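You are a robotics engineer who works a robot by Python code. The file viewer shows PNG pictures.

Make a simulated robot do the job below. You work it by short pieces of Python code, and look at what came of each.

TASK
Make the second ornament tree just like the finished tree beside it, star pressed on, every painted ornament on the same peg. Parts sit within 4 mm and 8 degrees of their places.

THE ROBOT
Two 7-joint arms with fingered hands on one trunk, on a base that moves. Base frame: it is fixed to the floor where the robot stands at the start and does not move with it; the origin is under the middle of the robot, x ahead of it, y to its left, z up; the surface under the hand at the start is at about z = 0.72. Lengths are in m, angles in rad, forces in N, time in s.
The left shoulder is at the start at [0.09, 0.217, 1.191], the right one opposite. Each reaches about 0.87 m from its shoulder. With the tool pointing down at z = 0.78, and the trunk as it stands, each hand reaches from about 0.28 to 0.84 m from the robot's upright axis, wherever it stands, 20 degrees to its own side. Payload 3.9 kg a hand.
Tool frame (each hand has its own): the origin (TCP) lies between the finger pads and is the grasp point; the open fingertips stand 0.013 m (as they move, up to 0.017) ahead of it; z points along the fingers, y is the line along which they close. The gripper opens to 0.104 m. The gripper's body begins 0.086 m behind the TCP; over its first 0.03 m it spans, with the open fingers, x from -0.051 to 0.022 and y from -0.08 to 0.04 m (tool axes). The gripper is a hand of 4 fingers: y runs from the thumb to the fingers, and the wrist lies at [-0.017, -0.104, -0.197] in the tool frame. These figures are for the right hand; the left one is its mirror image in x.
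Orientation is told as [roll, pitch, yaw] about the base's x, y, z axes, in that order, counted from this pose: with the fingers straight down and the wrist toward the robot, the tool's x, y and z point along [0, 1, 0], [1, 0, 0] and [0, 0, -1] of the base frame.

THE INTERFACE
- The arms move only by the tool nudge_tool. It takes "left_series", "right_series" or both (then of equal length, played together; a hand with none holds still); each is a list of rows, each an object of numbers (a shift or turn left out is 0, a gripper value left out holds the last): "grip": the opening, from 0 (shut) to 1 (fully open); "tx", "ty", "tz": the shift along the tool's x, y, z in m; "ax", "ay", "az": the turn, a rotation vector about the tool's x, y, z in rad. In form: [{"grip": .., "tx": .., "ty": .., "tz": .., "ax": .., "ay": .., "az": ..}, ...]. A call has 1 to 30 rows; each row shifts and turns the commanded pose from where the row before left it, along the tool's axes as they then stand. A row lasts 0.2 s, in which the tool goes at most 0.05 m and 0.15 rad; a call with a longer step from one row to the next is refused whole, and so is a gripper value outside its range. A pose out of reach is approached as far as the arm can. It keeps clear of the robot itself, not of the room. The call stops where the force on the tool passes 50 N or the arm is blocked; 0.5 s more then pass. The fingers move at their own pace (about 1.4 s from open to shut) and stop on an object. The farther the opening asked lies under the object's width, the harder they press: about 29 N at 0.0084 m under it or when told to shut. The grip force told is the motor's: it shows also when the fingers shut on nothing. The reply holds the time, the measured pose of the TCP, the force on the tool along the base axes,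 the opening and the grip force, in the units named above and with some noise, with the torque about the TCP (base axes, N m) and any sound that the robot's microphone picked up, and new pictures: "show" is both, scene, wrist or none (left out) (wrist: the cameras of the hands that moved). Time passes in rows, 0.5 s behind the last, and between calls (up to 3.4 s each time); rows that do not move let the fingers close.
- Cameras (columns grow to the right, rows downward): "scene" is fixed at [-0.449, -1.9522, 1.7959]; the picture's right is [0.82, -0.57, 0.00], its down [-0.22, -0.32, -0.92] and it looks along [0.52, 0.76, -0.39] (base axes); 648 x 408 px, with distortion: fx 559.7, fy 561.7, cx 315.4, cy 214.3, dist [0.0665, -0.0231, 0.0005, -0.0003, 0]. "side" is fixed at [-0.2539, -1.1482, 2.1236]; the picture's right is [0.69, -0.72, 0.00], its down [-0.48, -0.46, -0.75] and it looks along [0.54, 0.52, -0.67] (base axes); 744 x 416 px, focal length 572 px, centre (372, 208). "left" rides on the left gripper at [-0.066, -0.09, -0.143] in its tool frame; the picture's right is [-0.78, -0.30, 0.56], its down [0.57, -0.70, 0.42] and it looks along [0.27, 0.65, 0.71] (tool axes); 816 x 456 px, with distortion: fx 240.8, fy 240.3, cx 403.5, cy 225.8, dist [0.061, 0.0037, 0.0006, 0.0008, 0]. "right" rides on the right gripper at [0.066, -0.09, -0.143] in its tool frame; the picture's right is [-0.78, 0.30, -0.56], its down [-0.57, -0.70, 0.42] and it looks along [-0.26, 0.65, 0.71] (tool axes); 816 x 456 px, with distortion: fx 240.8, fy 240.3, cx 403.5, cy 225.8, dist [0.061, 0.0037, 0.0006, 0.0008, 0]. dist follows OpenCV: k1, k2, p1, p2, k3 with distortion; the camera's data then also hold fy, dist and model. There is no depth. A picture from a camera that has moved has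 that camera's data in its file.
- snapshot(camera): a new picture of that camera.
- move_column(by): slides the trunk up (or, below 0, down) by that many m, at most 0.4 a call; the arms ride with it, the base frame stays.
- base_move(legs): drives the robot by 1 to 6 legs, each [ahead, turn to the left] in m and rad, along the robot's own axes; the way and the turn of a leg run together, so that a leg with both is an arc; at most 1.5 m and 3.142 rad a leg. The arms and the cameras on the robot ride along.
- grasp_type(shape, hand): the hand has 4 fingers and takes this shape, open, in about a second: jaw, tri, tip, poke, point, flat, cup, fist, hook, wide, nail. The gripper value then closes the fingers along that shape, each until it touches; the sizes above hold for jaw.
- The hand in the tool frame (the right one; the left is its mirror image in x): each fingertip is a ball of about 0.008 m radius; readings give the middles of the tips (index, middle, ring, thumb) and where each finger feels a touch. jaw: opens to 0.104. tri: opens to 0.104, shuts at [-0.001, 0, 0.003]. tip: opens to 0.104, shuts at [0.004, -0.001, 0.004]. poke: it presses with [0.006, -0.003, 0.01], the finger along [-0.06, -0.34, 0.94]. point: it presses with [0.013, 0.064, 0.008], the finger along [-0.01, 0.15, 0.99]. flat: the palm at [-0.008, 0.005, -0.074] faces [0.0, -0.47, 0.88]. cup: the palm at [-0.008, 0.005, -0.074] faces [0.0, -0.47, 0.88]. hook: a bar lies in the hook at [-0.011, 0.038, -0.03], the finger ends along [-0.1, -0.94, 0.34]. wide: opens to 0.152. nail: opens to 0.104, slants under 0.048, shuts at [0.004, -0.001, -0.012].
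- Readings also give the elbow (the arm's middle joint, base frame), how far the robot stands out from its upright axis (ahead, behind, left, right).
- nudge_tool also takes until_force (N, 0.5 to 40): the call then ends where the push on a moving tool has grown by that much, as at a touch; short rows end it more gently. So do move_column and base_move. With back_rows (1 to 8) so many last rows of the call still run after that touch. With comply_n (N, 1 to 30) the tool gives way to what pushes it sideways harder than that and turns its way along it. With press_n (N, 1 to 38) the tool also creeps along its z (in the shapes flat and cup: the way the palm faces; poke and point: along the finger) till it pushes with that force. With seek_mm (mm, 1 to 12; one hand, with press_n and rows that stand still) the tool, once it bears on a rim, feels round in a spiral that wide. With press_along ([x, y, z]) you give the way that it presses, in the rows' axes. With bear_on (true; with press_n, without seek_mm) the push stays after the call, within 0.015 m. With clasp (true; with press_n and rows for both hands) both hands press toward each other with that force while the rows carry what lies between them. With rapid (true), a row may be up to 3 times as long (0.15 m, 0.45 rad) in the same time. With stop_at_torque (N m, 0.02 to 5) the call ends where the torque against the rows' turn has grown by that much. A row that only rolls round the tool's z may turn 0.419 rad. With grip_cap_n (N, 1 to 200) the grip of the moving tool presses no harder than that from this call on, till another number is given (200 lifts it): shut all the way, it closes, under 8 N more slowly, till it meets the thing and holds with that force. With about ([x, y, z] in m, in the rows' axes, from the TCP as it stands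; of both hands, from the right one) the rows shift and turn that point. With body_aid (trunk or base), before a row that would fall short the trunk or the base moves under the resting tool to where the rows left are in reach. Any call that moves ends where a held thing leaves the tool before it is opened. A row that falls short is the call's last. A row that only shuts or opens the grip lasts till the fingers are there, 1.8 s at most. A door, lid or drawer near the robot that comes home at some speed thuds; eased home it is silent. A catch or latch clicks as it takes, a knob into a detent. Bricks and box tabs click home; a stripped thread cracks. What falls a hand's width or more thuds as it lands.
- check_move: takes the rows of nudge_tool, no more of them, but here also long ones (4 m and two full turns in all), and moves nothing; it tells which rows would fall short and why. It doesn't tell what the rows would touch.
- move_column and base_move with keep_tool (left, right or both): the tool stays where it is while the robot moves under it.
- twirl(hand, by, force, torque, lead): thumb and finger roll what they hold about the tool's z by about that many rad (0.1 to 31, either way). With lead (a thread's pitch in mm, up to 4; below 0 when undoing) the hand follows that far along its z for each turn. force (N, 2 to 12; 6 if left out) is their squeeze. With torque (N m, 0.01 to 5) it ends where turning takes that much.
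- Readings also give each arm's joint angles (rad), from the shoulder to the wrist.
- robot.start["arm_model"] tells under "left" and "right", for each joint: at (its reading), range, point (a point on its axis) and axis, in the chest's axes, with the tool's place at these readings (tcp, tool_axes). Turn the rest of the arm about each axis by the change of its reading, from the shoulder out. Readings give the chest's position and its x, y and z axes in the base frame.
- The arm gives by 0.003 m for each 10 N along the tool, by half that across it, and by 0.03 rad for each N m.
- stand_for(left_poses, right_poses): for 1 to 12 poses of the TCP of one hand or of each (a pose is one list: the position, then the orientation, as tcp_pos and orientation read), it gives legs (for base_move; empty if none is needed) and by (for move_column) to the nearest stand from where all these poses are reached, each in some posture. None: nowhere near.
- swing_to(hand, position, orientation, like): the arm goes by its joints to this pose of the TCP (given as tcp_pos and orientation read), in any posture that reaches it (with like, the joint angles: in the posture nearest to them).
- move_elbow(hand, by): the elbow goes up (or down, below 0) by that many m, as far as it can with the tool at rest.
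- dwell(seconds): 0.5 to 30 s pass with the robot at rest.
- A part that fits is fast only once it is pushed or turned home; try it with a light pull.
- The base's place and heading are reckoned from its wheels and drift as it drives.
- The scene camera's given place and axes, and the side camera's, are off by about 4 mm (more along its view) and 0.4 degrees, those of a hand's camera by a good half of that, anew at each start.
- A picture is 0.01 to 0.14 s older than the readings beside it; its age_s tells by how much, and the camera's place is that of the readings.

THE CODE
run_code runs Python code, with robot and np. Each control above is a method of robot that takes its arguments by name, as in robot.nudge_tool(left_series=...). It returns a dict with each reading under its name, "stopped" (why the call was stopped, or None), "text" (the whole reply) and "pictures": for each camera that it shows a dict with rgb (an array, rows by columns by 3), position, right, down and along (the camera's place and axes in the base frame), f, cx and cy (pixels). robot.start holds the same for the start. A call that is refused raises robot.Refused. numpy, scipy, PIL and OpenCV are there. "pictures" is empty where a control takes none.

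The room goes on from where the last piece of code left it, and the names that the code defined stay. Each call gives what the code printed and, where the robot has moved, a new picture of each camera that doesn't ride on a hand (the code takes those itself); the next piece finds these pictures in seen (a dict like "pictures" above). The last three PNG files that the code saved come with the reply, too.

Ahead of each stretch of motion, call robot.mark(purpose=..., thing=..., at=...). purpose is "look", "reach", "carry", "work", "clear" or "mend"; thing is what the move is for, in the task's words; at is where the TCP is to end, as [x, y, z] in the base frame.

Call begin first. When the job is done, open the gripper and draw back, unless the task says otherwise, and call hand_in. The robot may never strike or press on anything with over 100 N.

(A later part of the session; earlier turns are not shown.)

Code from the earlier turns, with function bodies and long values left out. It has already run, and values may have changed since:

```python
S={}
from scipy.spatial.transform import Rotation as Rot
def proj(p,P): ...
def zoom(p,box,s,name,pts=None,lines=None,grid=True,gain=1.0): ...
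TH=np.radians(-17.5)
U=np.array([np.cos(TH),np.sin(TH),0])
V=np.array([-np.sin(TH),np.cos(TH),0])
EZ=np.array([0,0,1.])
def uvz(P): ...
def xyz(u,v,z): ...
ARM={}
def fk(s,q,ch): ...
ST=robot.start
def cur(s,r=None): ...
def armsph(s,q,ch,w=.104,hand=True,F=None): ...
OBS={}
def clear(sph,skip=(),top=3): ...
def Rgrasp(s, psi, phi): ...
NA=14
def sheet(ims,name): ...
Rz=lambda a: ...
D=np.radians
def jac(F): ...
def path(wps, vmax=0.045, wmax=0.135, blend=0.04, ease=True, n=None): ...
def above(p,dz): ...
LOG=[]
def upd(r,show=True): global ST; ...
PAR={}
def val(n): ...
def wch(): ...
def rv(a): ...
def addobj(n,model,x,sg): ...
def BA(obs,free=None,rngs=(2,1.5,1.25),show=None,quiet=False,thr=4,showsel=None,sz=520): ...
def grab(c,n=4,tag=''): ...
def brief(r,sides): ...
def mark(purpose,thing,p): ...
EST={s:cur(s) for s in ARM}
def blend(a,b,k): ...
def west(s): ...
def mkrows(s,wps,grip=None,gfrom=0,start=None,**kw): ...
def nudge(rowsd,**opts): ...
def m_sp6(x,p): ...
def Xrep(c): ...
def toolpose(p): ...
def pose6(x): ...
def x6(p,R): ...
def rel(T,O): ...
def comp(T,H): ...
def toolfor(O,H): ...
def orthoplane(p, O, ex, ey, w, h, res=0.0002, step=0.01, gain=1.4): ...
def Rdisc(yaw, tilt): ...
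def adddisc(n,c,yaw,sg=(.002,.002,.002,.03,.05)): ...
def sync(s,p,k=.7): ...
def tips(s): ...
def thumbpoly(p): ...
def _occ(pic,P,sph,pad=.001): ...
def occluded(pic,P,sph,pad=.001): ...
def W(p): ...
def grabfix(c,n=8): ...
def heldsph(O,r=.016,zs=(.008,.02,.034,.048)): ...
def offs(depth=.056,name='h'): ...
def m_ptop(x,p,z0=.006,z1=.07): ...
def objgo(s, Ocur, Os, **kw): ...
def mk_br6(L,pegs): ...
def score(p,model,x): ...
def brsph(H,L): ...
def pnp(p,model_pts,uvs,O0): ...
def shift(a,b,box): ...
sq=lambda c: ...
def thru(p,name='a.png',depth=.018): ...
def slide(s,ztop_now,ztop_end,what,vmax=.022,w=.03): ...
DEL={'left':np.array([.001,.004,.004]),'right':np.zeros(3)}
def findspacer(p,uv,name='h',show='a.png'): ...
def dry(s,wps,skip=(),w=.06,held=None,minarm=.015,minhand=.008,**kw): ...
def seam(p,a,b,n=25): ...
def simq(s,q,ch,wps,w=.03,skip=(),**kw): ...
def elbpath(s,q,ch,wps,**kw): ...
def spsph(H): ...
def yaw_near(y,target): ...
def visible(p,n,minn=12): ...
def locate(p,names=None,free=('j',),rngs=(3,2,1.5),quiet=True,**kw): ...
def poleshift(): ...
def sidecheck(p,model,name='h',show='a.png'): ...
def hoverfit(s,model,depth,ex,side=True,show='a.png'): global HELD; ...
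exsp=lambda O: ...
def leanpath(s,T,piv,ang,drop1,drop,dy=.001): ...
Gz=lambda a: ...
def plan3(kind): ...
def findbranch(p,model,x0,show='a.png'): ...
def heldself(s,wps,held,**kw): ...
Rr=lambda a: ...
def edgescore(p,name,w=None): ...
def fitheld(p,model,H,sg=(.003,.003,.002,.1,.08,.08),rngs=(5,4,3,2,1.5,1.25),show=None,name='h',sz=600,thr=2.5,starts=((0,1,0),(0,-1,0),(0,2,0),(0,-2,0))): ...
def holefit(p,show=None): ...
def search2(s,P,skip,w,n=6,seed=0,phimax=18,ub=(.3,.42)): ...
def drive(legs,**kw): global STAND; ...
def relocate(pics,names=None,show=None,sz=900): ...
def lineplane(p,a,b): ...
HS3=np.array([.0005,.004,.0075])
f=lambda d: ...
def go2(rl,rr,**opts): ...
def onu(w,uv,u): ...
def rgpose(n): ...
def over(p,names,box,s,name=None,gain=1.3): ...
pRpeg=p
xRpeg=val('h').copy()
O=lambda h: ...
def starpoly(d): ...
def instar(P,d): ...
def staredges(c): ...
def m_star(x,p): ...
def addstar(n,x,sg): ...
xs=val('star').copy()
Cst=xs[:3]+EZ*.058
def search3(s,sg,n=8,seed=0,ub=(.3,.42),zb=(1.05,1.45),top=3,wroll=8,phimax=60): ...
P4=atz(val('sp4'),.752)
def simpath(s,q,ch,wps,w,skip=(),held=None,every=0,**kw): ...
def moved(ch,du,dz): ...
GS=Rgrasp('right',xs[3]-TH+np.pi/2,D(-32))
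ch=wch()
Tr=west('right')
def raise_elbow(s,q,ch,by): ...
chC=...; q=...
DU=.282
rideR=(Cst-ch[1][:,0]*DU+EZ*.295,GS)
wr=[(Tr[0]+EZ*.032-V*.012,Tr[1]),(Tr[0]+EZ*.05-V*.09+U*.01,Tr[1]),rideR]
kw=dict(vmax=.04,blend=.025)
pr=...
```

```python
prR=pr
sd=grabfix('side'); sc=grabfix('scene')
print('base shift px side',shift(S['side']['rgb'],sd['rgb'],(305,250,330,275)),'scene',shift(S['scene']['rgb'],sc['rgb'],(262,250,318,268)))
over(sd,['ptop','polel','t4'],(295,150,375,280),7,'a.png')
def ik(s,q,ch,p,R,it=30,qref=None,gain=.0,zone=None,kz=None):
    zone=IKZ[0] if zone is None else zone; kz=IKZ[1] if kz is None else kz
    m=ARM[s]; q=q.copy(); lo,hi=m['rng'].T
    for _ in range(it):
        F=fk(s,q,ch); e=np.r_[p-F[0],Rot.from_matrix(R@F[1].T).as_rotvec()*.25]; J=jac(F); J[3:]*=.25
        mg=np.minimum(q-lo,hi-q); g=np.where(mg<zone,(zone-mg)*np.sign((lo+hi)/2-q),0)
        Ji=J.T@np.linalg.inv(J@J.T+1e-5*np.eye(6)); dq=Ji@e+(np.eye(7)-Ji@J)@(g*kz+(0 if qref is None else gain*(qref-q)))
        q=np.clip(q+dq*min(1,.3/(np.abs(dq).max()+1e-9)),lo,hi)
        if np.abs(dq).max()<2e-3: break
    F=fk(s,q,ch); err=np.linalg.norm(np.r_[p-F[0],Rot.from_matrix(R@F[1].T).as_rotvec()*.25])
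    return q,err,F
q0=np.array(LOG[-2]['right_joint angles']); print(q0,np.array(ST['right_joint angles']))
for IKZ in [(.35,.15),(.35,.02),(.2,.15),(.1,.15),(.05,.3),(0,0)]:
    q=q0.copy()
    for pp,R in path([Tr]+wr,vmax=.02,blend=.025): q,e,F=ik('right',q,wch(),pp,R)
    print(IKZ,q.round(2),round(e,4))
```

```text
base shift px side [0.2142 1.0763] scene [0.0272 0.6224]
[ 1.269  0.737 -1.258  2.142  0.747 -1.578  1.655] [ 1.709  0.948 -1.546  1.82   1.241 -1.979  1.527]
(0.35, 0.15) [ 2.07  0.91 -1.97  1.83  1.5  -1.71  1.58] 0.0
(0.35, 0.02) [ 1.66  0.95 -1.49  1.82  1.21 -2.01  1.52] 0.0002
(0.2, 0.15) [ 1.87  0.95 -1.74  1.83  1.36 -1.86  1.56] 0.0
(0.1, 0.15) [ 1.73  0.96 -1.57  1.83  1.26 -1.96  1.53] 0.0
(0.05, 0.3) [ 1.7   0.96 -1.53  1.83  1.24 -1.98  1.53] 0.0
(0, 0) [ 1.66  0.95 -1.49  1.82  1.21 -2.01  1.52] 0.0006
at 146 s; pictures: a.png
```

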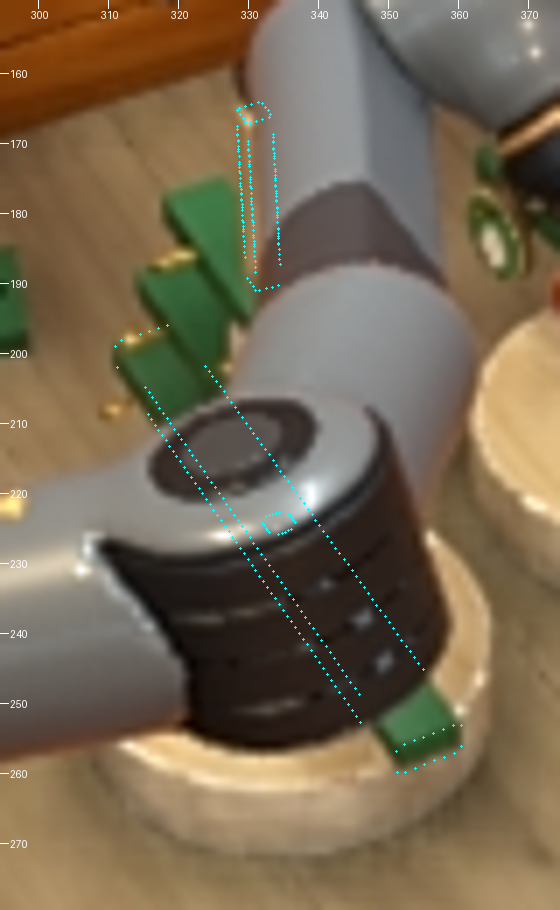

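```python
IKZ=(.05,.3); ch=wch(); chC=moved(ch,DU,0)
for by in (0,.05,.09,.12):
    q=raise_elbow('right',np.array(ST['right_joint angles']),chC,by); F=fk('right',q,chC); print('by',by,q.round(2))
    q=simpath('right',q,chC,[(F[0],F[1]),(Cst,GS)],.04,skip=('star',),vmax=.02)
G4=Rgrasp('left',D(172),D(-21)); g4=P4-G4@HS3
for by in (.05,.08,.1):
    q=raise_elbow('left',np.array(ST['left_joint angles']),chC,by); F=fk('left',q,chC); print('by',by,q.round(2),uvz(F[2][3]).round(2))
    q=simpath('left',q,chC,[(F[0],F[1]),(xyz(1.05,.26,.93),G4),(above(g4,.085)+V*.03,G4),(above(g4,.06),G4),(g4,G4)],.046,skip=('sp4',),vmax=.02,blend=.03)
```

```text
by 0 [ 1.71  0.95 -1.55  1.82  1.24 -1.98  1.53]
right n 17 arm (0.022, 'rack', 8) hand (0.051, 'back', 2) held (9,) jm (0.04, 6) err 0.0 q [ 1.31  0.64 -1.83  1.52  0.94 -1.62  1.78] elb [ 0.77 -0.33  1.13]
by 0.05 [ 1.93  0.94 -1.8   1.83  1.4  -1.82  1.57]
right n 17 arm (0.033, 'rack', 8) hand (0.051, 'back', 2) held (9,) jm (0.2, 6) err 0.0 q [ 1.47  0.6  -2.04  1.53  1.1  -1.49  1.86] elb [ 0.78 -0.31  1.17]
by 0.09 [ 2.13  0.88 -2.03  1.82  1.54 -1.66  1.59]
right n 17 arm (0.042, 'rack', 8) hand (0.051, 'back', 2) held (9,) jm (0.35, 3) err 0.0 q [ 1.61  0.52 -2.22  1.54  1.26 -1.36  1.91] elb [ 0.79 -0.28  1.2 ]
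by 0.12 [ 2.28  0.79 -2.22  1.82  1.66 -1.52  1.58]
right n 17 arm (0.044, 'rack', 9) hand (0.051, 'back', 2) held (9,) jm (0.2, 3) err 0.0 q [ 1.72  0.43 -2.37  1.54  1.39 -1.24  1.94] elb [ 0.79 -0.25  1.22]
by 0.05 [ 1.32  1.62 -1.32  1.66  2.41 -1.09 -1.56] [0.63 0.47 1.25]
left n 19 arm (0.021, 'mb2', 10) hand (0.011, 'back', 31) held (9,) jm (0.46, 5) err 0.0 q [ 1.12  0.94 -1.47  1.36  2.17 -0.61 -1.6 ] elb [0.75 0.37 1.13]
by 0.08 [ 1.69  1.6  -1.77  1.64  2.54 -1.03 -1.66] [0.63 0.46 1.28]
left n 19 arm (0.031, 'mb2', 9) hand (0.011, 'back', 31) held (9,) jm (0.29, 5) err 0.0 q [ 1.31  0.91 -1.75  1.3   2.53 -0.54 -1.8 ] elb [0.77 0.35 1.16]
by 0.1 [ 1.9   1.56 -2.04  1.61  2.65 -1.   -1.73] [0.64 0.45 1.3 ]
left n 19 arm (0.035, 'mb2', 9) hand (0.011, 'back', 31) held (9,) jm (0.11, 5) err 0.0 q [ 1.4   0.87 -1.88  1.26  2.74 -0.53 -1.93] elb [0.78 0.34 1.18]
at 146 s; pictures: none, as the robot has not moved
```

```python
mark('reach','last spacer and star',g4)
for s,by in (('right',.07),('left',.078)):
    upd(robot.move_elbow(hand=s,by=by),False); brief(ST,[s])
for s in ARM: EST[s]=cur(s)
ch=wch(); worst=[]
for s in ARM:
    q=np.array(ST[s+'_joint angles']); worst.append(min(clear(armsph(s,q,moved(ch,d,0),.05),(),1)[0] for d in np.linspace(0,DU,15)))
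print(worst)
if min(worst)[0]>.018:
    drive([[DU,0]])
    pl=grab('left',6); pr=grab('right',6); PAR[pr['id']]['s'][:]=[.002]*3+[.003]*3
    sheet([over(pl,['rack','mtree','star','sp4'],(150,0,650,456),1.6),over(pr,['rack','star'],(0,0,500,456),1.6)],'a.png')
```

```text
right uvz [ 0.7098 -0.2212  1.0723] F [-0.3, 0.8, 0.9] T [-0.02, -0.03, -0.02] w 0.0423 ff 0.1 q [ 2.04  0.91 -1.93  1.83  1.47 -1.73  1.58] elb [ 0.45 -0.33  1.35] chz 1.1744
  t 146.9 stopped: None
left uvz [0.7242 0.3263 1.0004] F [-0.4, 1.1, 0.7] T [0.03, -0.02, -0.04] w 0.051 ff 0.1 q [ 1.62  1.61 -1.69  1.64  2.52 -1.04 -1.64] elb [0.35 0.47 1.28] chz 1.1748
  t 148.6 stopped: None
[(0.04, 'lwall', 5), (0.038, 'rack', 21)]
left uvz [1.     0.3156 0.9987] F [0.1, -0.2, 0.5] T [0.01, 0.01, -0.01] w 0.051 ff 0.0 q [ 1.62  1.61 -1.69  1.64  2.51 -1.04 -1.64] elb [0.63 0.46 1.28] chz 1.1767
right uvz [ 0.9872 -0.2318  1.0714] F [0.3, -0.7, 0.2] T [0.0, 0.02, -0.01] w 0.0423 ff 0.1 q [ 2.04  0.91 -1.93  1.83  1.47 -1.73  1.58] elb [ 0.72 -0.34  1.35] chz 1.1767
  t 151.0 stopped: None
[0.3898, -0.1374, -0.334]
at 151 s; pictures: scene, side, a.png
```

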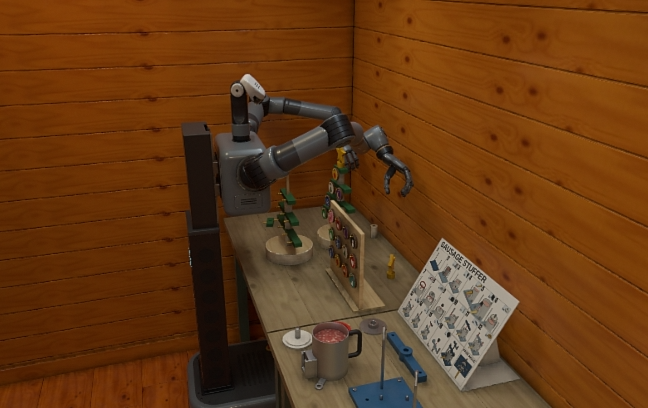

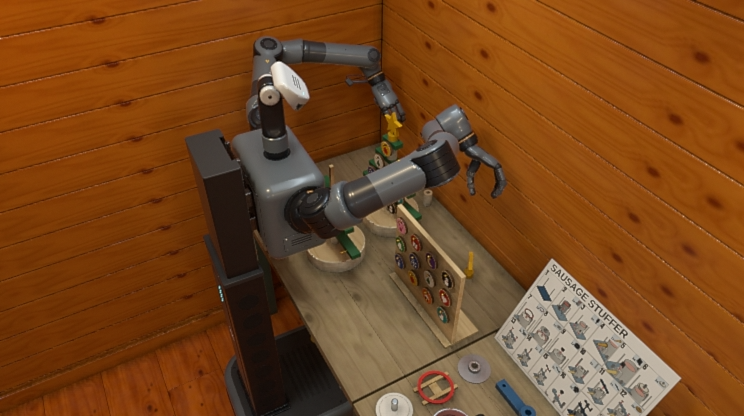

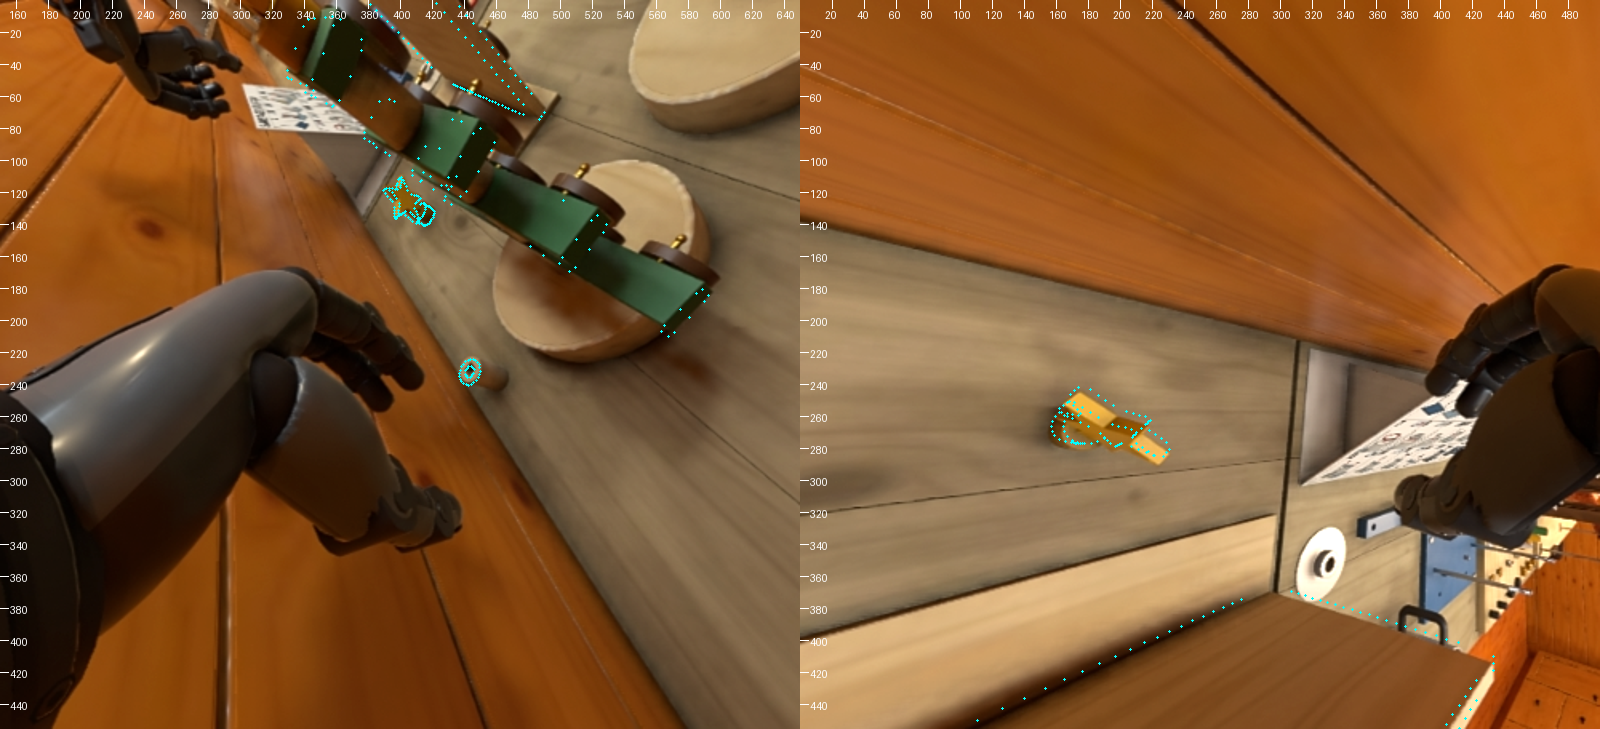

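```python
L=relocate([pl],['star','sp4','mtree','rack'],show='a.png',sz=900); print(uvz(wch()[0]))
BA([(pr,'star'),(pr,'rack')],free=['j'],rngs=(4,3,2,1.5),show='b.png',sz=700); print(val(pr['id']), uvz(toolpose(pr)[0]-west('right')[0]))
# star grasp: thumb and index+middle on the faces, a little below the centre
HST=np.array([-.0005,.003,.0051])   # where the tips' middle lies in the tool frame
gS=(xs[:3]+EZ*.055-GS@HST,GS)
wl=[(xyz(1.05,.26,.93),G4),(above(g4,.09)+V*.03,G4),(above(g4,.062),G4)]
wr=[(above(gS[0],.085),GS)]
kl=dict(vmax=.03,blend=.03); kr=dict(vmax=.03)
dry('left',wl,w=.046,**kl); dry('right',wr,w=.042,**kr)
dry('left',wl+[(g4,G4)],skip=('sp4',),w=.046,**kl); dry('right',wr+[gS],skip=('star',),w=.042,**kr)
```

```text
st4 [ 0.0049  0.0006 -0.0076] sd [0.0006 0.0007 0.001 ]
j71:star:107:0.20 j71:sp4:40:0.09 j71:mtree:67:0.26 j71:rack:53:0.11
[ 0.4199 -0.009   1.1767]
j72:star:93:0.29 j72:rack:47:0.22
[ 0.0005  0.0009  0.0015 -0.0061 -0.0015 -0.0023] [ 0.0006  0.0003 -0.0011]
 left n=11 err=0.000 arm=(0.035, 'back', 12, 9) hand=(0.011, 'back', 31, 9) held=(9,) jm=(0.33, 5, 2) q=[ 1.41  1.01 -1.74  1.44  2.46 -0.57 -1.66] elb=[0.76 0.37 1.2 ]
 right n=9 err=0.000 arm=(0.061, 'rack', 10, 8) hand=(0.029, 'star', 7, 8) held=(9,) jm=(0.29, 6, 0) q=[ 1.7   0.68 -2.08  1.7   1.26 -1.51  1.84] elb=[ 0.78 -0.31  1.24]
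 left n=13 err=0.000 arm=(0.03, 'mb2', 10, 12) hand=(0.011, 'back', 31, 8) held=(9,) jm=(0.33, 5, 2) q=[ 1.28  0.9  -1.69  1.3   2.46 -0.55 -1.76] elb=[0.77 0.35 1.16]
 right n=12 err=0.000 arm=(0.038, 'rack', 8, 11) hand=(0.052, 'back', 2, 0) held=(9,) jm=(0.29, 6, 0) q=[ 1.55  0.55 -2.14  1.52  1.19 -1.42  1.89] elb=[ 0.79 -0.29  1.19]
at 151 s; pictures: scene, side, a.png, b.png
```

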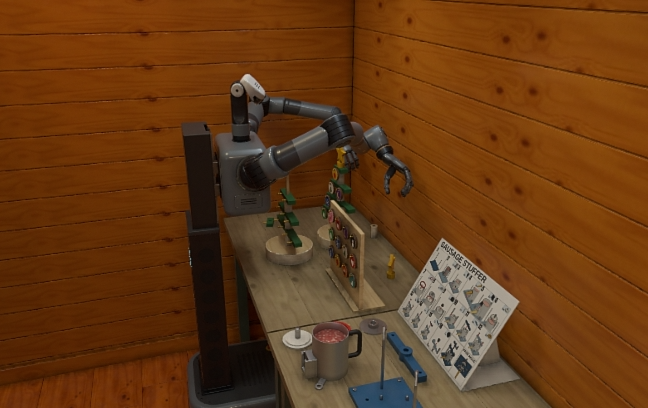

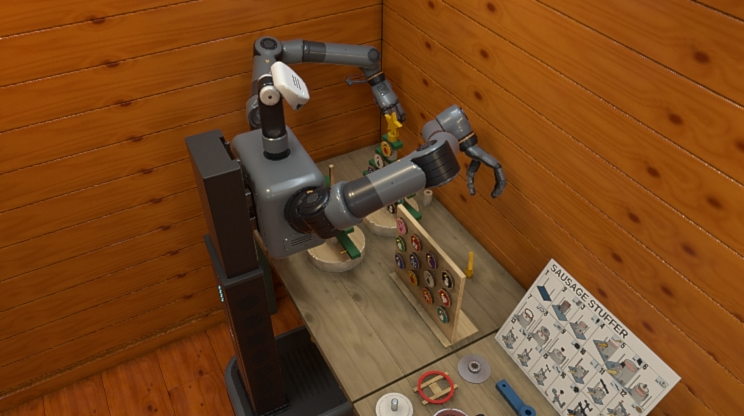

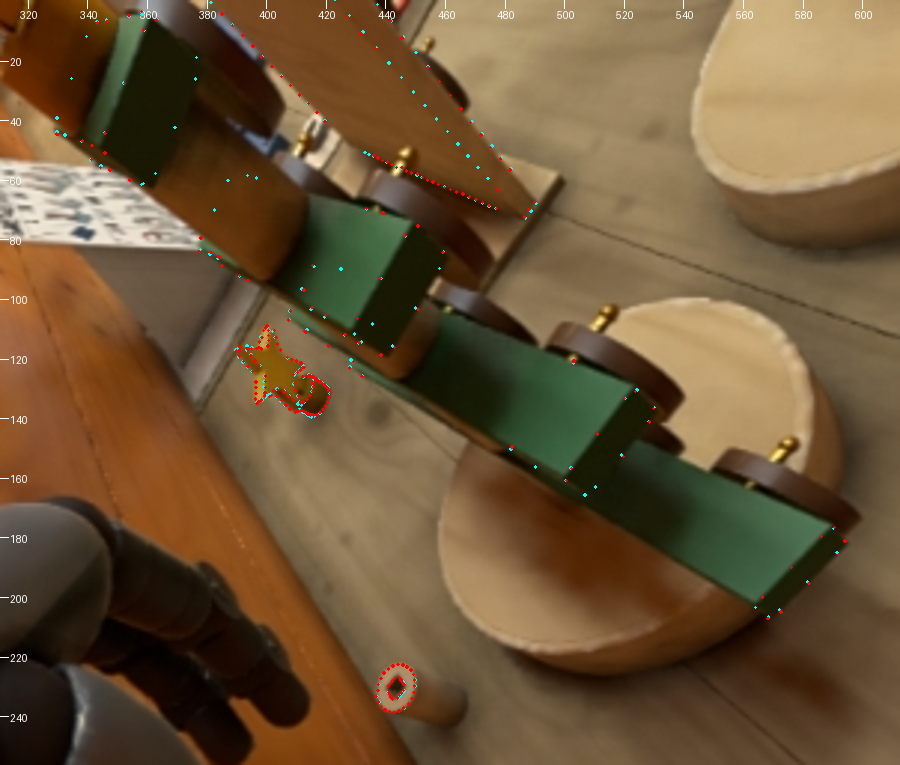

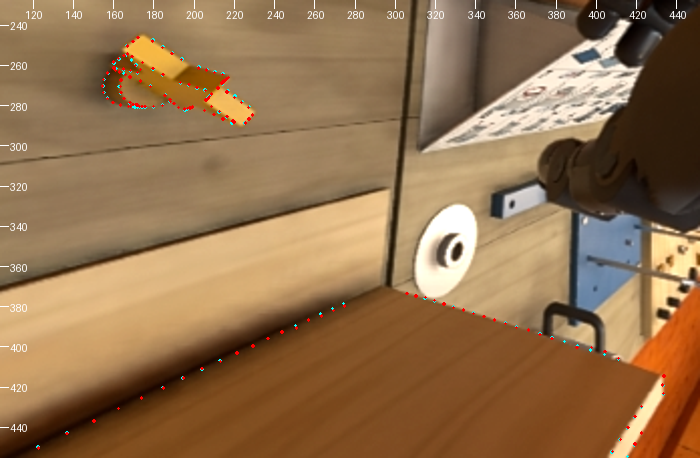

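```python
gS=(xs[:3]+EZ*.047-GS@HST,GS); wr=[(above(gS[0],.085),GS)]
rl,_=mkrows('left',wl,grip=.44,**kl); rr,_=mkrows('right',wr,n=len(rl),**kr)
mark('reach','last spacer and star',g4); go2(rl,rr)
pl=grab('left',6,'pre sp4'); uv=proj(W(pl),val('sp4')[:3])[0]; x4=findspacer(pl,uv,show='a.png').copy(); print((uvz(x4[:3]-val('sp4')[:3])*1000).round(1))
pr=grab('right',6,'pre star'); addstar('h',xs,[.004,.004,.004,.05,.01,.01]); BA([(pr,'h')],free=['h'],rngs=(5,4,3,2,1.5,1.25),quiet=True,thr=3,show='b.png',sz=700); xS=val('h').copy(); print('star vs map',(uvz(xS[:3]-xs[:3])*1000).round(1),np.degrees(xS[3:]-xs[3:]).round(1),edgescore(pr,'h'))
zoom(pl,(0,0,816,456),1.5,'c.png',gain=1.3)
```

```text
vs plan mm [-0.7 -1.9 -0. ] deg [-0.1  0.3 -0.1]
  vs plan mm [-0.2  0.4  0.3] deg [ 0.1 -0.2 -0.3]
left uvz [1.0637 0.1298 0.8208] F [0.9, -0.5, 0.3] T [-0.02, -0.03, -0.02] w 0.0449 ff 0.1 q [ 1.35  1.01 -1.66  1.44  2.36 -0.59 -1.61] elb [0.76 0.37 1.19] chz 1.1787
right uvz [ 0.9896 -0.2281  0.8535] F [0.5, 0.1, 1.4] T [0.02, 0.0, -0.01] w 0.0423 ff 0.0 q [ 1.67  0.67 -2.07  1.68  1.24 -1.51  1.85] elb [ 0.77 -0.31  1.24] chz 1.1787
  t 153.6 stopped: None left joints allow a turn about the tool's z of: [2.618, -1.047] right joints allow a turn about the tool's z of: [1.396, -2.618]
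spacer [1.0669 0.1282 0.7723] hole yaw (table) 0.5 res 0.09
[-0.1  0.9  1.8]
star vs map [-3.4  0.4  1.2] [-0.4 -0.2  0.3] 0.6552703203347908
at 154 s; pictures: scene, side, a.png, b.png, c.png
```

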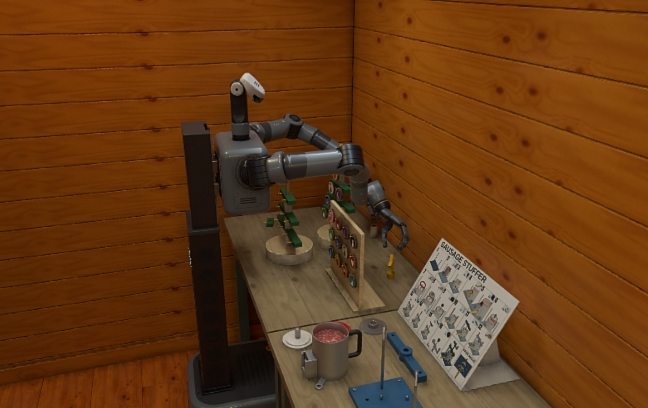

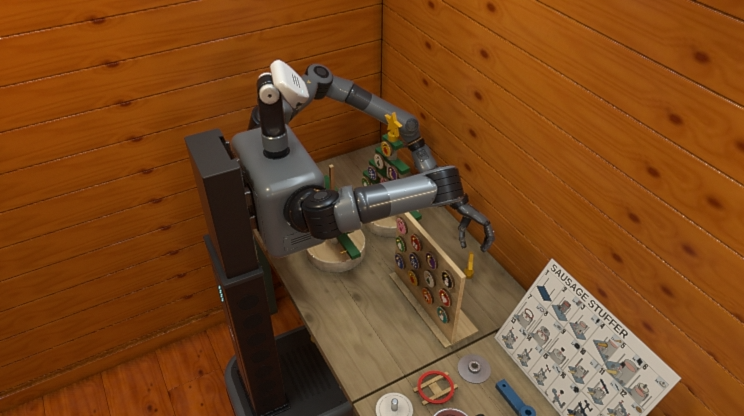

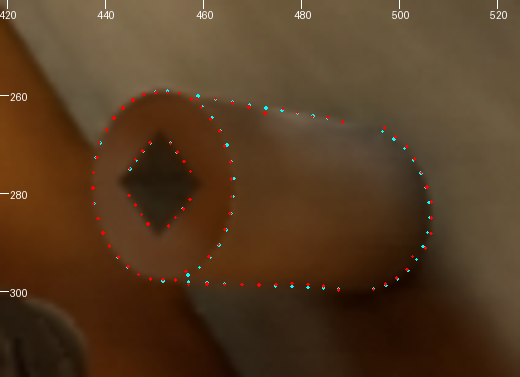

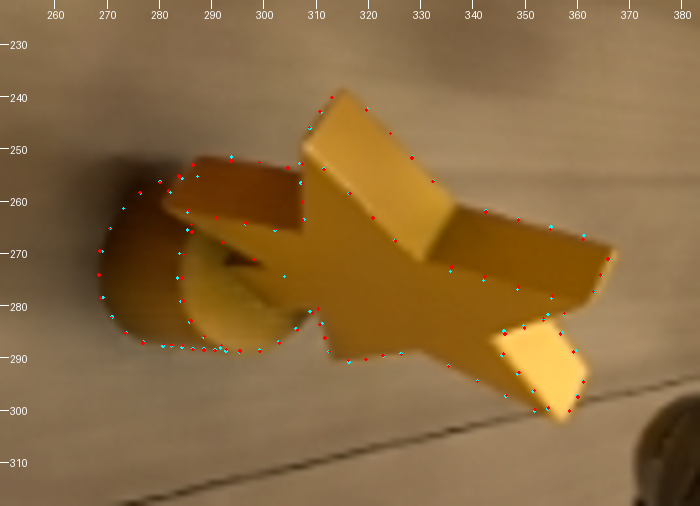

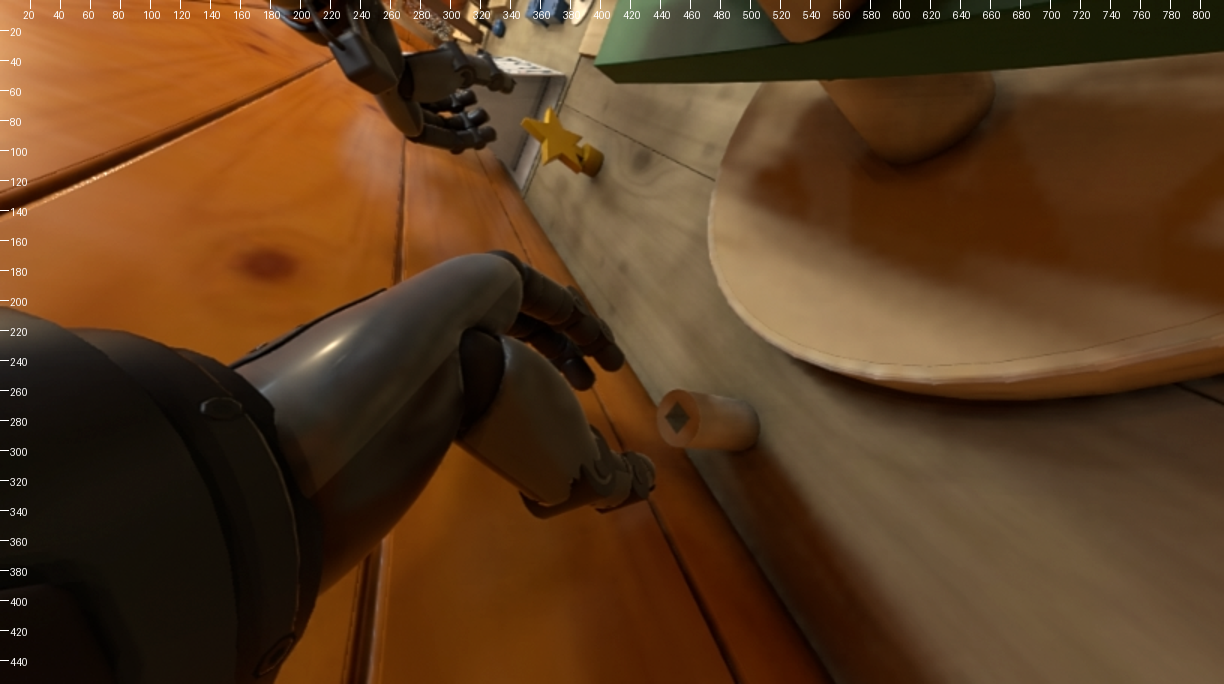

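```python
DEL['right']=np.array([-.0002,.0023,.0011]); HST=np.array([-.0005,.0023,.0051])
Tp=toolpose(pl); gL=(west('left')[0]+x4[:3]-EZ*.0195-Tp[1]@HS3-Tp[0],west('left')[1])
Tp=toolpose(pr); RS=Rgrasp('right',xS[3]-TH+np.pi/2,D(-32)); gR=comp(west('right'),rel(Tp,(xS[:3]+EZ*.047-RS@HST,RS)))
print((uvz(gL[0]-west('left')[0])*1000).round(1),(uvz(gR[0]-west('right')[0])*1000).round(1))
wl=[(above(gL[0],.03),gL[1]),gL]; wr=[(above(gR[0],.06),gR[1]),gR]; k=dict(vmax=.018,blend=.008,n=6)
if dry('left',wl,skip=('sp4',),w=.046,minhand=.006,**k)&dry('right',wr,skip=('star',),w=.042,**k):
    mark('reach','last spacer and star',gL[0]); go2(mkrows('left',wl,**k)[0],mkrows('right',wr,**k)[0],until_force=4)
    pl=grab('left',6); addobj('h',m_sp6,x4,[.002,.002,.002,.05,.002,.002]); BA([(pl,'h')],free=['h'],rngs=(4,3,2,1.5),quiet=True,thr=3,show='a.png')
    HL=rel(toolpose(pl),pose6(val('h'))); x4b=val('h').copy(); print('spacer axis point in tool mm',((HL[0]-HL[1][:,2]*.0195)*1000).round(1))
    pr=grab('right',6); addstar('h',xS,[.003,.003,.003,.03,.005,.005]); BA([(pr,'h')],free=['h'],rngs=(3,2,1.5,1.25),quiet=True,thr=3,show='b.png',sz=700)
    HR=rel(toolpose(pr),pose6(val('h'))); print('star grip point in tool mm',((HR[0]+HR[1][:,2]*.047)*1000).round(1),'normal',HR[1][:,0])
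```

```text
[ -1.4   2.  -61.8] [ -2.4  -1.  -83.3]
 left n=6 err=0.000 arm=(0.026, 'mb2', 10, 5) hand=(0.012, 'back', 31, 0) held=(9,) jm=(0.49, 5, 3) q=[ 1.22  0.91 -1.61  1.3   2.37 -0.58 -1.72] elb=[0.76 0.36 1.15]
 right n=6 err=0.000 arm=(0.034, 'rack', 8, 5) hand=(0.054, 'back', 2, 0) held=(9,) jm=(0.44, 3, 5) q=[ 1.52  0.53 -2.12  1.5   1.18 -1.43  1.89] elb=[ 0.78 -0.29  1.18]
  vs plan mm [-0.1  0.6  2.2] deg [-0.1  0.2 -0.2]
  vs plan mm [-1.2  0.6  0. ] deg [ 0.2 -0.3  0.1]
left uvz [1.0627 0.1336 0.7612] F [0.2, 0.3, -0.3] T [0.04, -0.05, 0.01] w 0.0449 ff 0.1 q [ 1.2   0.92 -1.58  1.31  2.34 -0.59 -1.7 ] elb [0.76 0.36 1.15] chz 1.1793
right uvz [ 0.9861 -0.2287  0.77  ] F [-0.1, -0.1, 0.1] T [0.0, 0.0, 0.0] w 0.0423 ff 0.0 q [ 1.51  0.54 -2.12  1.51  1.17 -1.43  1.9 ] elb [ 0.78 -0.29  1.18] chz 1.1793
  t 157.3 stopped: None left joints allow a turn about the tool's z of: [2.618, -1.047] right joints allow a turn about the tool's z of: [1.047, -2.443]
spacer axis point in tool mm [0.4 5.6 8.3]
star grip point in tool mm [0.2 2.9 4.1] normal [-0.0038  1.      0.0055]
at 157 s; pictures: scene, side, a.png, b.png
```

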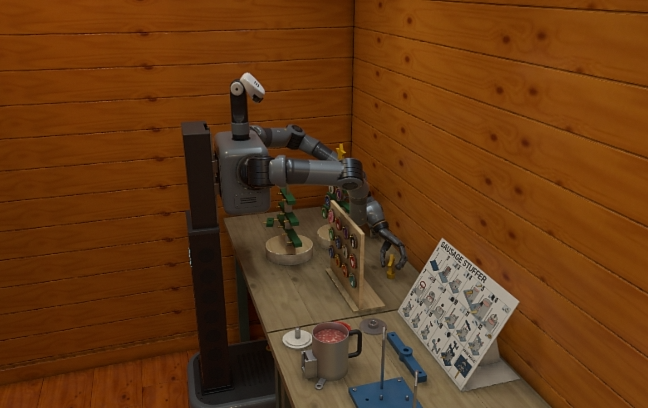

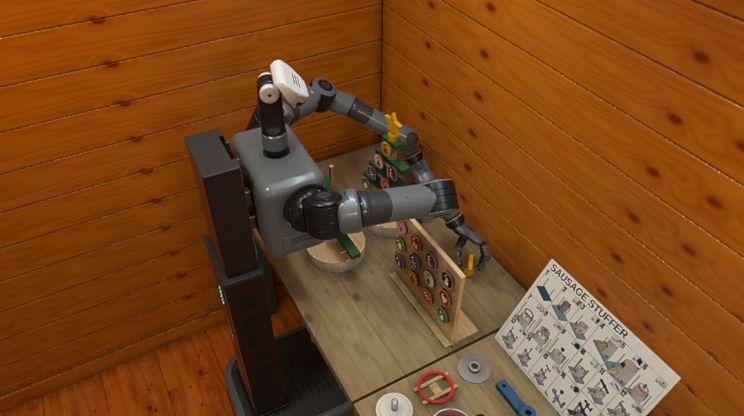

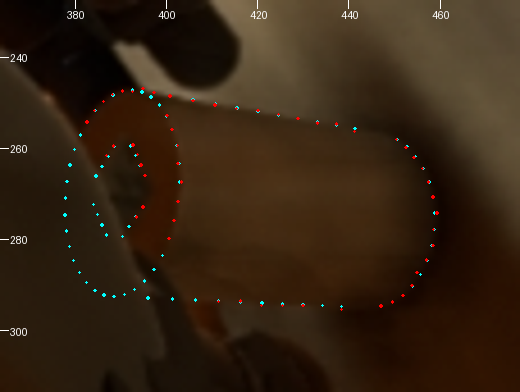

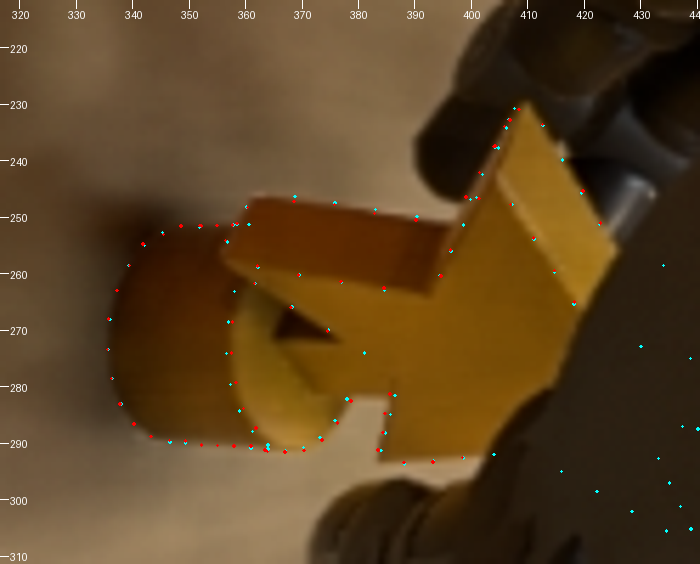

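```python
r=nudge({'left':[{'grip':.205,'ty':.001},{},{}]},grip_cap_n=8); tips('left')
r=nudge({'right':[{'grip':0},{}]},grip_cap_n=25); tips('right')
pl=grab('left',6); H2=fitheld(pl,m_sp6,HL,show='a.png'); print('axis point in tool mm',((H2[0]-H2[1][:,2]*.0195)*1000).round(1)); HL=H2
pr=grab('right',6); H2=fitheld(pr,m_star,HR,show='b.png'); print('star grip point in tool mm',((H2[0]+H2[1][:,2]*.047)*1000).round(1),'normal',H2[1][:,0]); HR=H2
```

```text
vs plan mm [-0.3 -0.4  0.8] deg [-0.1  0.1 -0. ]
left uvz [1.0623 0.1318 0.7606] F [0.0, 1.2, 0.2] T [0.01, -0.01, 0.02] w 0.0273 ff 6.3 q [ 1.2   0.91 -1.58  1.31  2.34 -0.58 -1.7 ] elb [0.76 0.36 1.15] chz 1.1793
  t 158.4 stopped: None left_mean force: [0.18, -0.2, 0.2] left_touch: [[-0.0057, 0.0148, 0.0048], -, -, [0.0001, -0.0163, 0.0026]] right_mean force: [0.21, 0.13, -0.31] left joints allow a turn about the tool's z of: [2.618, -1.047]
  tips [[-0.0087, 0.0216, 0.0048], [0.011, 0.0196, 0.0046], [0.0312, 0.0189, 0.0016], [0.0003, -0.0241, 0.0032]] ['left_touch: [[-0.0057, 0.0148, 0.0048], None, None, [0.0001, -0.0163, 0.0026]]']
  vs plan mm [-0.9  0.3 -0. ] deg [ 0.1 -0.2  0.1]
right uvz [ 0.9858 -0.2287  0.77  ] F [0.5, 0.8, 0.5] T [0.01, -0.03, -0.01] w 0.0063 ff 24.7 q [ 1.51  0.54 -2.12  1.51  1.17 -1.43  1.9 ] elb [ 0.78 -0.29  1.18] chz 1.1793
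  t 160.7 stopped: None left_mean force: [-0.03, -0.16, 0.47] left_touch: [[-0.0063, 0.0153, 0.0054], [0.0078, 0.0139, 0.0022], -, [0.0006, -0.0158, 0.003]] right_mean force: [-0.08, 0.01, 0.26] right_touch: [[0.0093, 0.006, 0.0044], [-0.0098, 0.0026, 0.0033], [-0.0288, -0.0009, -0.0001], [-0.0014, -0.0077, 0.0029]] right joints allow a turn about the tool's z of: [1.047, -2.443]
  tips [[0.0086, 0.011, 0.0044], [-0.0111, 0.0083, 0.004], [-0.0294, 0.0047, 0.0], [-0.0003, -0.0132, 0.0027]] ['left_touch: [[-0.0063, 0.0153, 0.0054], [0.0078, 0.0139, 0.0022], None, [0.0006, -0.0158, 0.003]]', 'right_touch: [[0.0093, 0.006, 0.0044], [-0.0098, 0.0026, 0.0033], [-0.0288, -0.0009, -0.0001], [-0.0014, -0.0077, 0.0029]]']
 held: yaw,tilts deg [-17.6   0.8  -0.9] pos [ 1.0557 -0.199   0.7738] in tool mm [  7.9   4.3 -10.7] score 0.44
axis point in tool mm [1.1 3.9 7.6]
 held: yaw,tilts deg [-66.1  -1.3  -0.4] pos [ 0.8706 -0.5171  0.7205] in tool mm [23.2  0.4 43.4] score 0.57
star grip point in tool mm [-1.3 -0.6  3.4] normal [-0.1764  0.9808  0.0829]
at 161 s; pictures: scene, side, a.png, b.png
```

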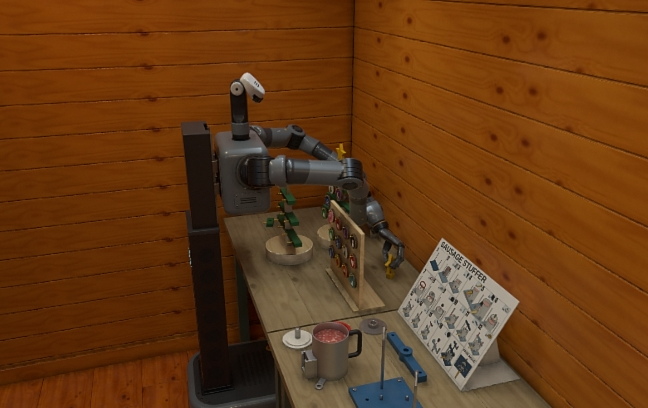

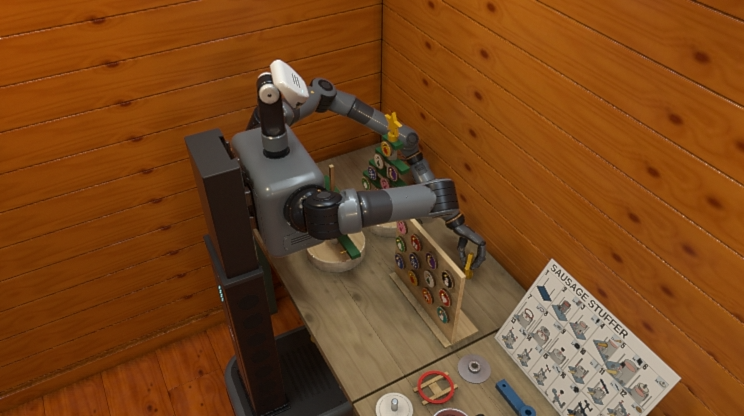

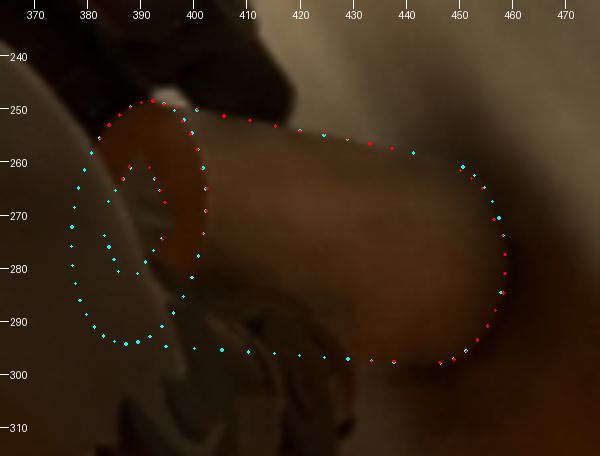

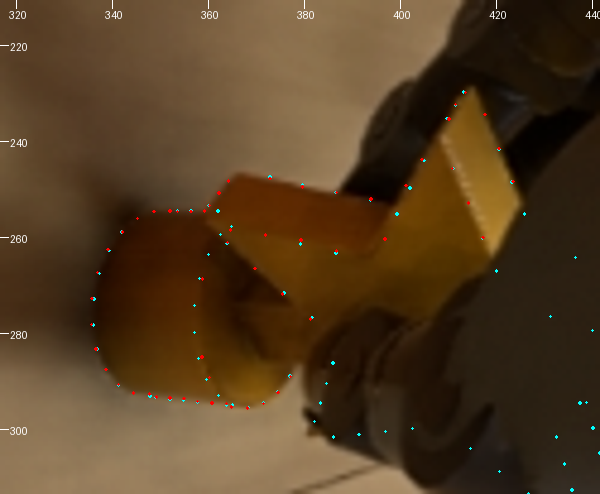

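```python
HL=rel(toolpose(pl),(comp(toolpose(pl),HL)[0],Rz(x4[3])))
def stsph(H): return np.array([[*(H[0]+H[1]@[0,y,z]),r] for y,z,r in [(0,.011,.019),(0,.058,.02),(.03,.068,.011),(-.03,.068,.011),(.02,.031,.009),(-.02,.031,.009),(0,.09,.011)]])
for n in ('sp4','star'): OBS.pop(n,None)
Tl=west('left'); Tr=west('right')
wl=[(above(Tl[0],.05)-U*.002,Tl[1]),(above(Tl[0],.09)+V*.03-U*.004,Tl[1]),(xyz(1.045,.26,.94),Tl[1]),(xyz(.995,.315,1.02),Tl[1])]
RR=Rz(D(20))@Tr[1]
wr=[(above(Tr[0],.06),Tr[1]),(above(Tr[0],.22)-V*.01,Tr[1]),(xyz(.985,-.365,1.11),RR)]
k=dict(vmax=.035,blend=.03,n=14)
if dry('left',wl,w=.03,held=spsph(HL),**k)&dry('right',wr,w=.012,held=stsph(HR),**k):
    mark('carry','last spacer and star',wl[-1][0]); go2(mkrows('left',wl,**k)[0],mkrows('right',wr,**k)[0])
    pl=grab('left',6); H2=fitheld(pl,m_sp6,HL,show='a.png'); print('axis point in tool mm',((H2[0]-H2[1][:,2]*.0195)*1000).round(1)); HL=blend(HL,H2,.5)
    pr=grab('right',6); H2=fitheld(pr,m_star,HR,show='b.png'); print('star grip point in tool mm',((H2[0]+H2[1][:,2]*.047)*1000).round(1),'normal',H2[1][:,0]); HR=H2
```

```text
left n=14 err=0.000 arm=(0.029, 'mb2', 10, 0) hand=(0.013, 'back', 31, 0) held=(0.032, 'back', 2, 0) jm=(0.38, 5, 12) q=[ 1.49  1.66 -1.5   1.69  2.49 -1.07 -1.69] elb=[0.61 0.47 1.27]
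 right n=14 err=0.000 arm=(0.039, 'rack', 9, 0) hand=(0.059, 'mb0', 48, 0) held=(0.09, 'card', 0, 13) jm=(0.38, 6, 6) q=[ 2.1   1.42 -2.05  2.07  1.15 -1.46  1.12] elb=[ 0.63 -0.45  1.34]
  vs plan mm [-1.2 -0.1  0.3] deg [ 0.1 -0.1 -0.1]
  vs plan mm [1.8 0.6 1.5] deg [-0.3  0.1 -0.1]
left uvz [0.9938 0.3149 1.0203] F [-0.3, 0.4, -0.3] T [-0.02, 0.0, -0.01] w 0.0255 ff 8.1 q [ 1.49  1.68 -1.48  1.7   2.48 -1.09 -1.68] elb [0.61 0.47 1.27] chz 1.1708
right uvz [ 0.9868 -0.3644  1.1115] F [-0.2, -0.2, 0.0] T [0.02, -0.05, 0.0] w 0.0047 ff 25.1 q [ 2.09  1.42 -2.01  2.06  1.16 -1.48  1.1 ] elb [ 0.63 -0.45  1.34] chz 1.1708
  t 164.0 stopped: None left_touch: [[-0.0064, 0.0152, 0.0046], [0.008, 0.0142, 0.0019], -, [-0.001, -0.017, 0.003]] right_touch: [[0.0093, 0.0055, 0.0036], [-0.0102, 0.0026, 0.0027], [-0.0291, -0.0008, -0.0011], [-0.0004, -0.0075, 0.0034]] left joints allow a turn about the tool's z of: [2.094, -0.873] right joints allow a turn about the tool's z of: [2.094, -2.443]
 held: yaw,tilts deg [-15.7   0.1  -1.5] pos [ 1.0453 -0.0027  1.0339] in tool mm [  7.2   3.9 -11.2] score 0.65
axis point in tool mm [0.7 3.5 7.2]
 held: yaw,tilts deg [-45.6  -2.5  -0.6] pos [ 0.8296 -0.6482  1.0613] in tool mm [22.2  1.7 44.4] score 0.61
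star grip point in tool mm [-1.6  0.2  3.9] normal [-0.1754  0.9823  0.0659]
at 164 s; pictures: scene, side, a.png, b.png
```

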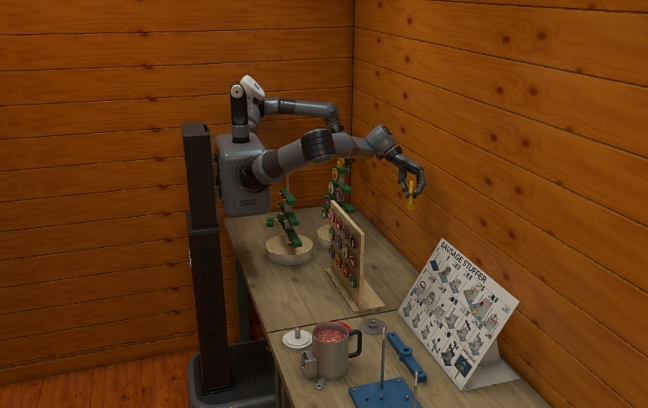

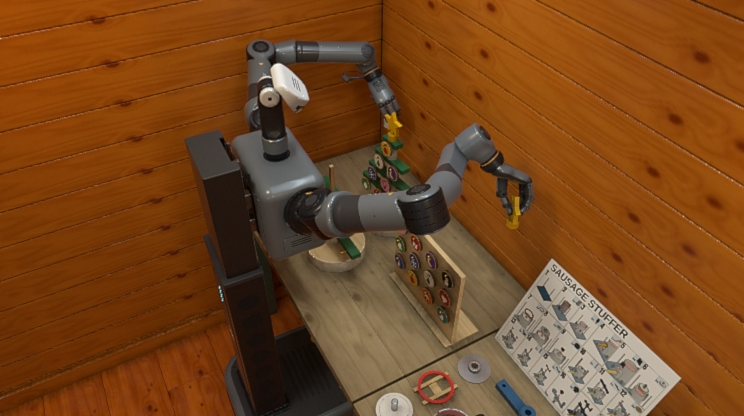

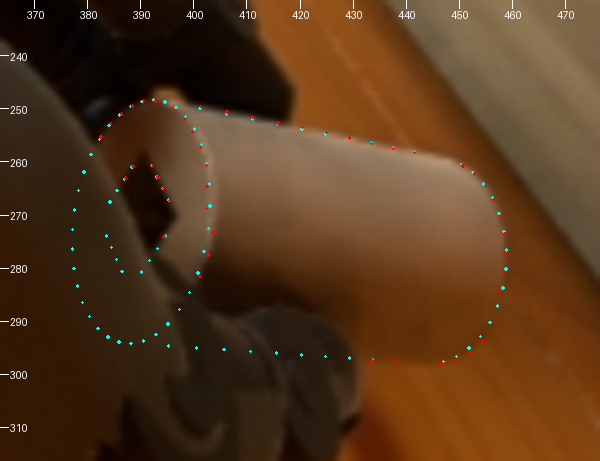

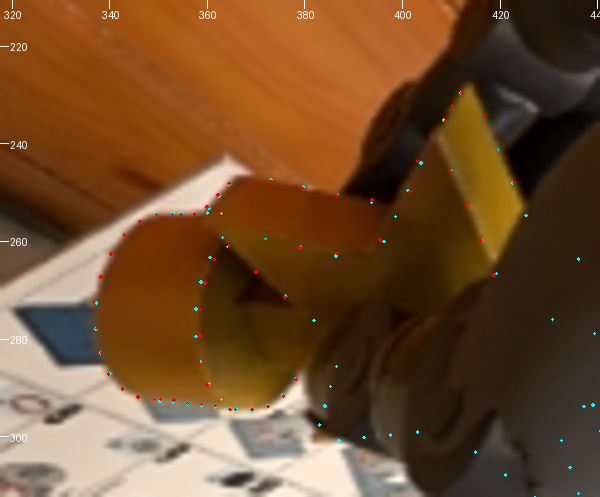

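```python
for r in LOG:
    if r['left_shape']=='tri': print(r['left_width'],r['left_fingertips'])
O=pose6(xRpeg); w=W(pRpeg)
ims=[orthoplane(w,O[0]+O[1]@[-.028,y,-.009],-O[1][:,1],O[1][:,0],.03,.04,res=.00007,step=.005) for y in (.039,-.039)]
sheet(ims,'a.png'); zoom(prR,(80,140,400,250),4.5,'b.png',gain=1.4)
```

```text
0.1037 [[-0.0117, 0.059, 0.0029], [0.0113, 0.0596, 0.0035], [0.0303, -0.0074, -0.0475], [-0.0001, -0.0599, 0.0014]]
0.0618 [[-0.0108, 0.0393, 0.0046], [0.0108, 0.0392, 0.0041], [0.0298, -0.007, -0.0538], [0.0001, -0.039, 0.0036]]
0.0 [[-0.0077, 0.0018, 0.0032], [0.011, 0.0034, 0.0038], [0.0298, -0.007, -0.0538], [0.0013, -0.0094, 0.0039]]
0.0512 [[-0.0107, 0.0341, 0.0036], [0.0115, 0.0326, 0.0051], [0.0298, -0.007, -0.0538], [-0.0005, -0.0347, 0.0031]]
0.0222 [[-0.0082, 0.0119, 0.003], [0.0114, 0.0218, 0.004], [0.0298, -0.007, -0.0538], [-0.0001, -0.0229, 0.003]]
0.0 [[-0.007, 0.0068, 0.0041], [0.0112, 0.0071, 0.0039], [0.0298, -0.007, -0.0538], [0.0008, -0.0085, 0.0043]]
0.0565 [[-0.0103, 0.0363, 0.004], [0.012, 0.0367, 0.0033], [0.0298, -0.007, -0.0538], [0.0001, -0.0379, 0.0032]]
0.027 [[-0.0087, 0.0209, 0.0037], [0.0108, 0.0194, 0.0062], [0.0301, -0.0063, -0.0595], [-0.0003, -0.023, 0.0019]]
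0.0263 [[-0.0087, 0.0209, 0.0037], [0.0109, 0.0183, 0.004], [0.0299, -0.0039, -0.0635], [-0.0004, -0.0216, 0.0017]]
0.0246 [[-0.0087, 0.0209, 0.0037], [0.0109, 0.0183, 0.004], [0.0299, -0.0038, -0.0624], [-0.0003, -0.0221, 0.0029]]
0.0256 [[-0.0087, 0.0209, 0.0037], [0.0109, 0.0183, 0.004], [0.0299, -0.0054, -0.062], [-0.0003, -0.0221, 0.0029]]
0.026 [[-0.0087, 0.0209, 0.0037], [0.0109, 0.0183, 0.004], [0.0302, -0.0035, -0.063], [-0.0005, -0.021, 0.0024]]
0.026 [[-0.0087, 0.0209, 0.0037], [0.0109, 0.0183, 0.004], [0.0302, -0.0035, -0.063], [-0.0005, -0.021, 0.0024]]
at 164 s; pictures: a.png, b.png
```

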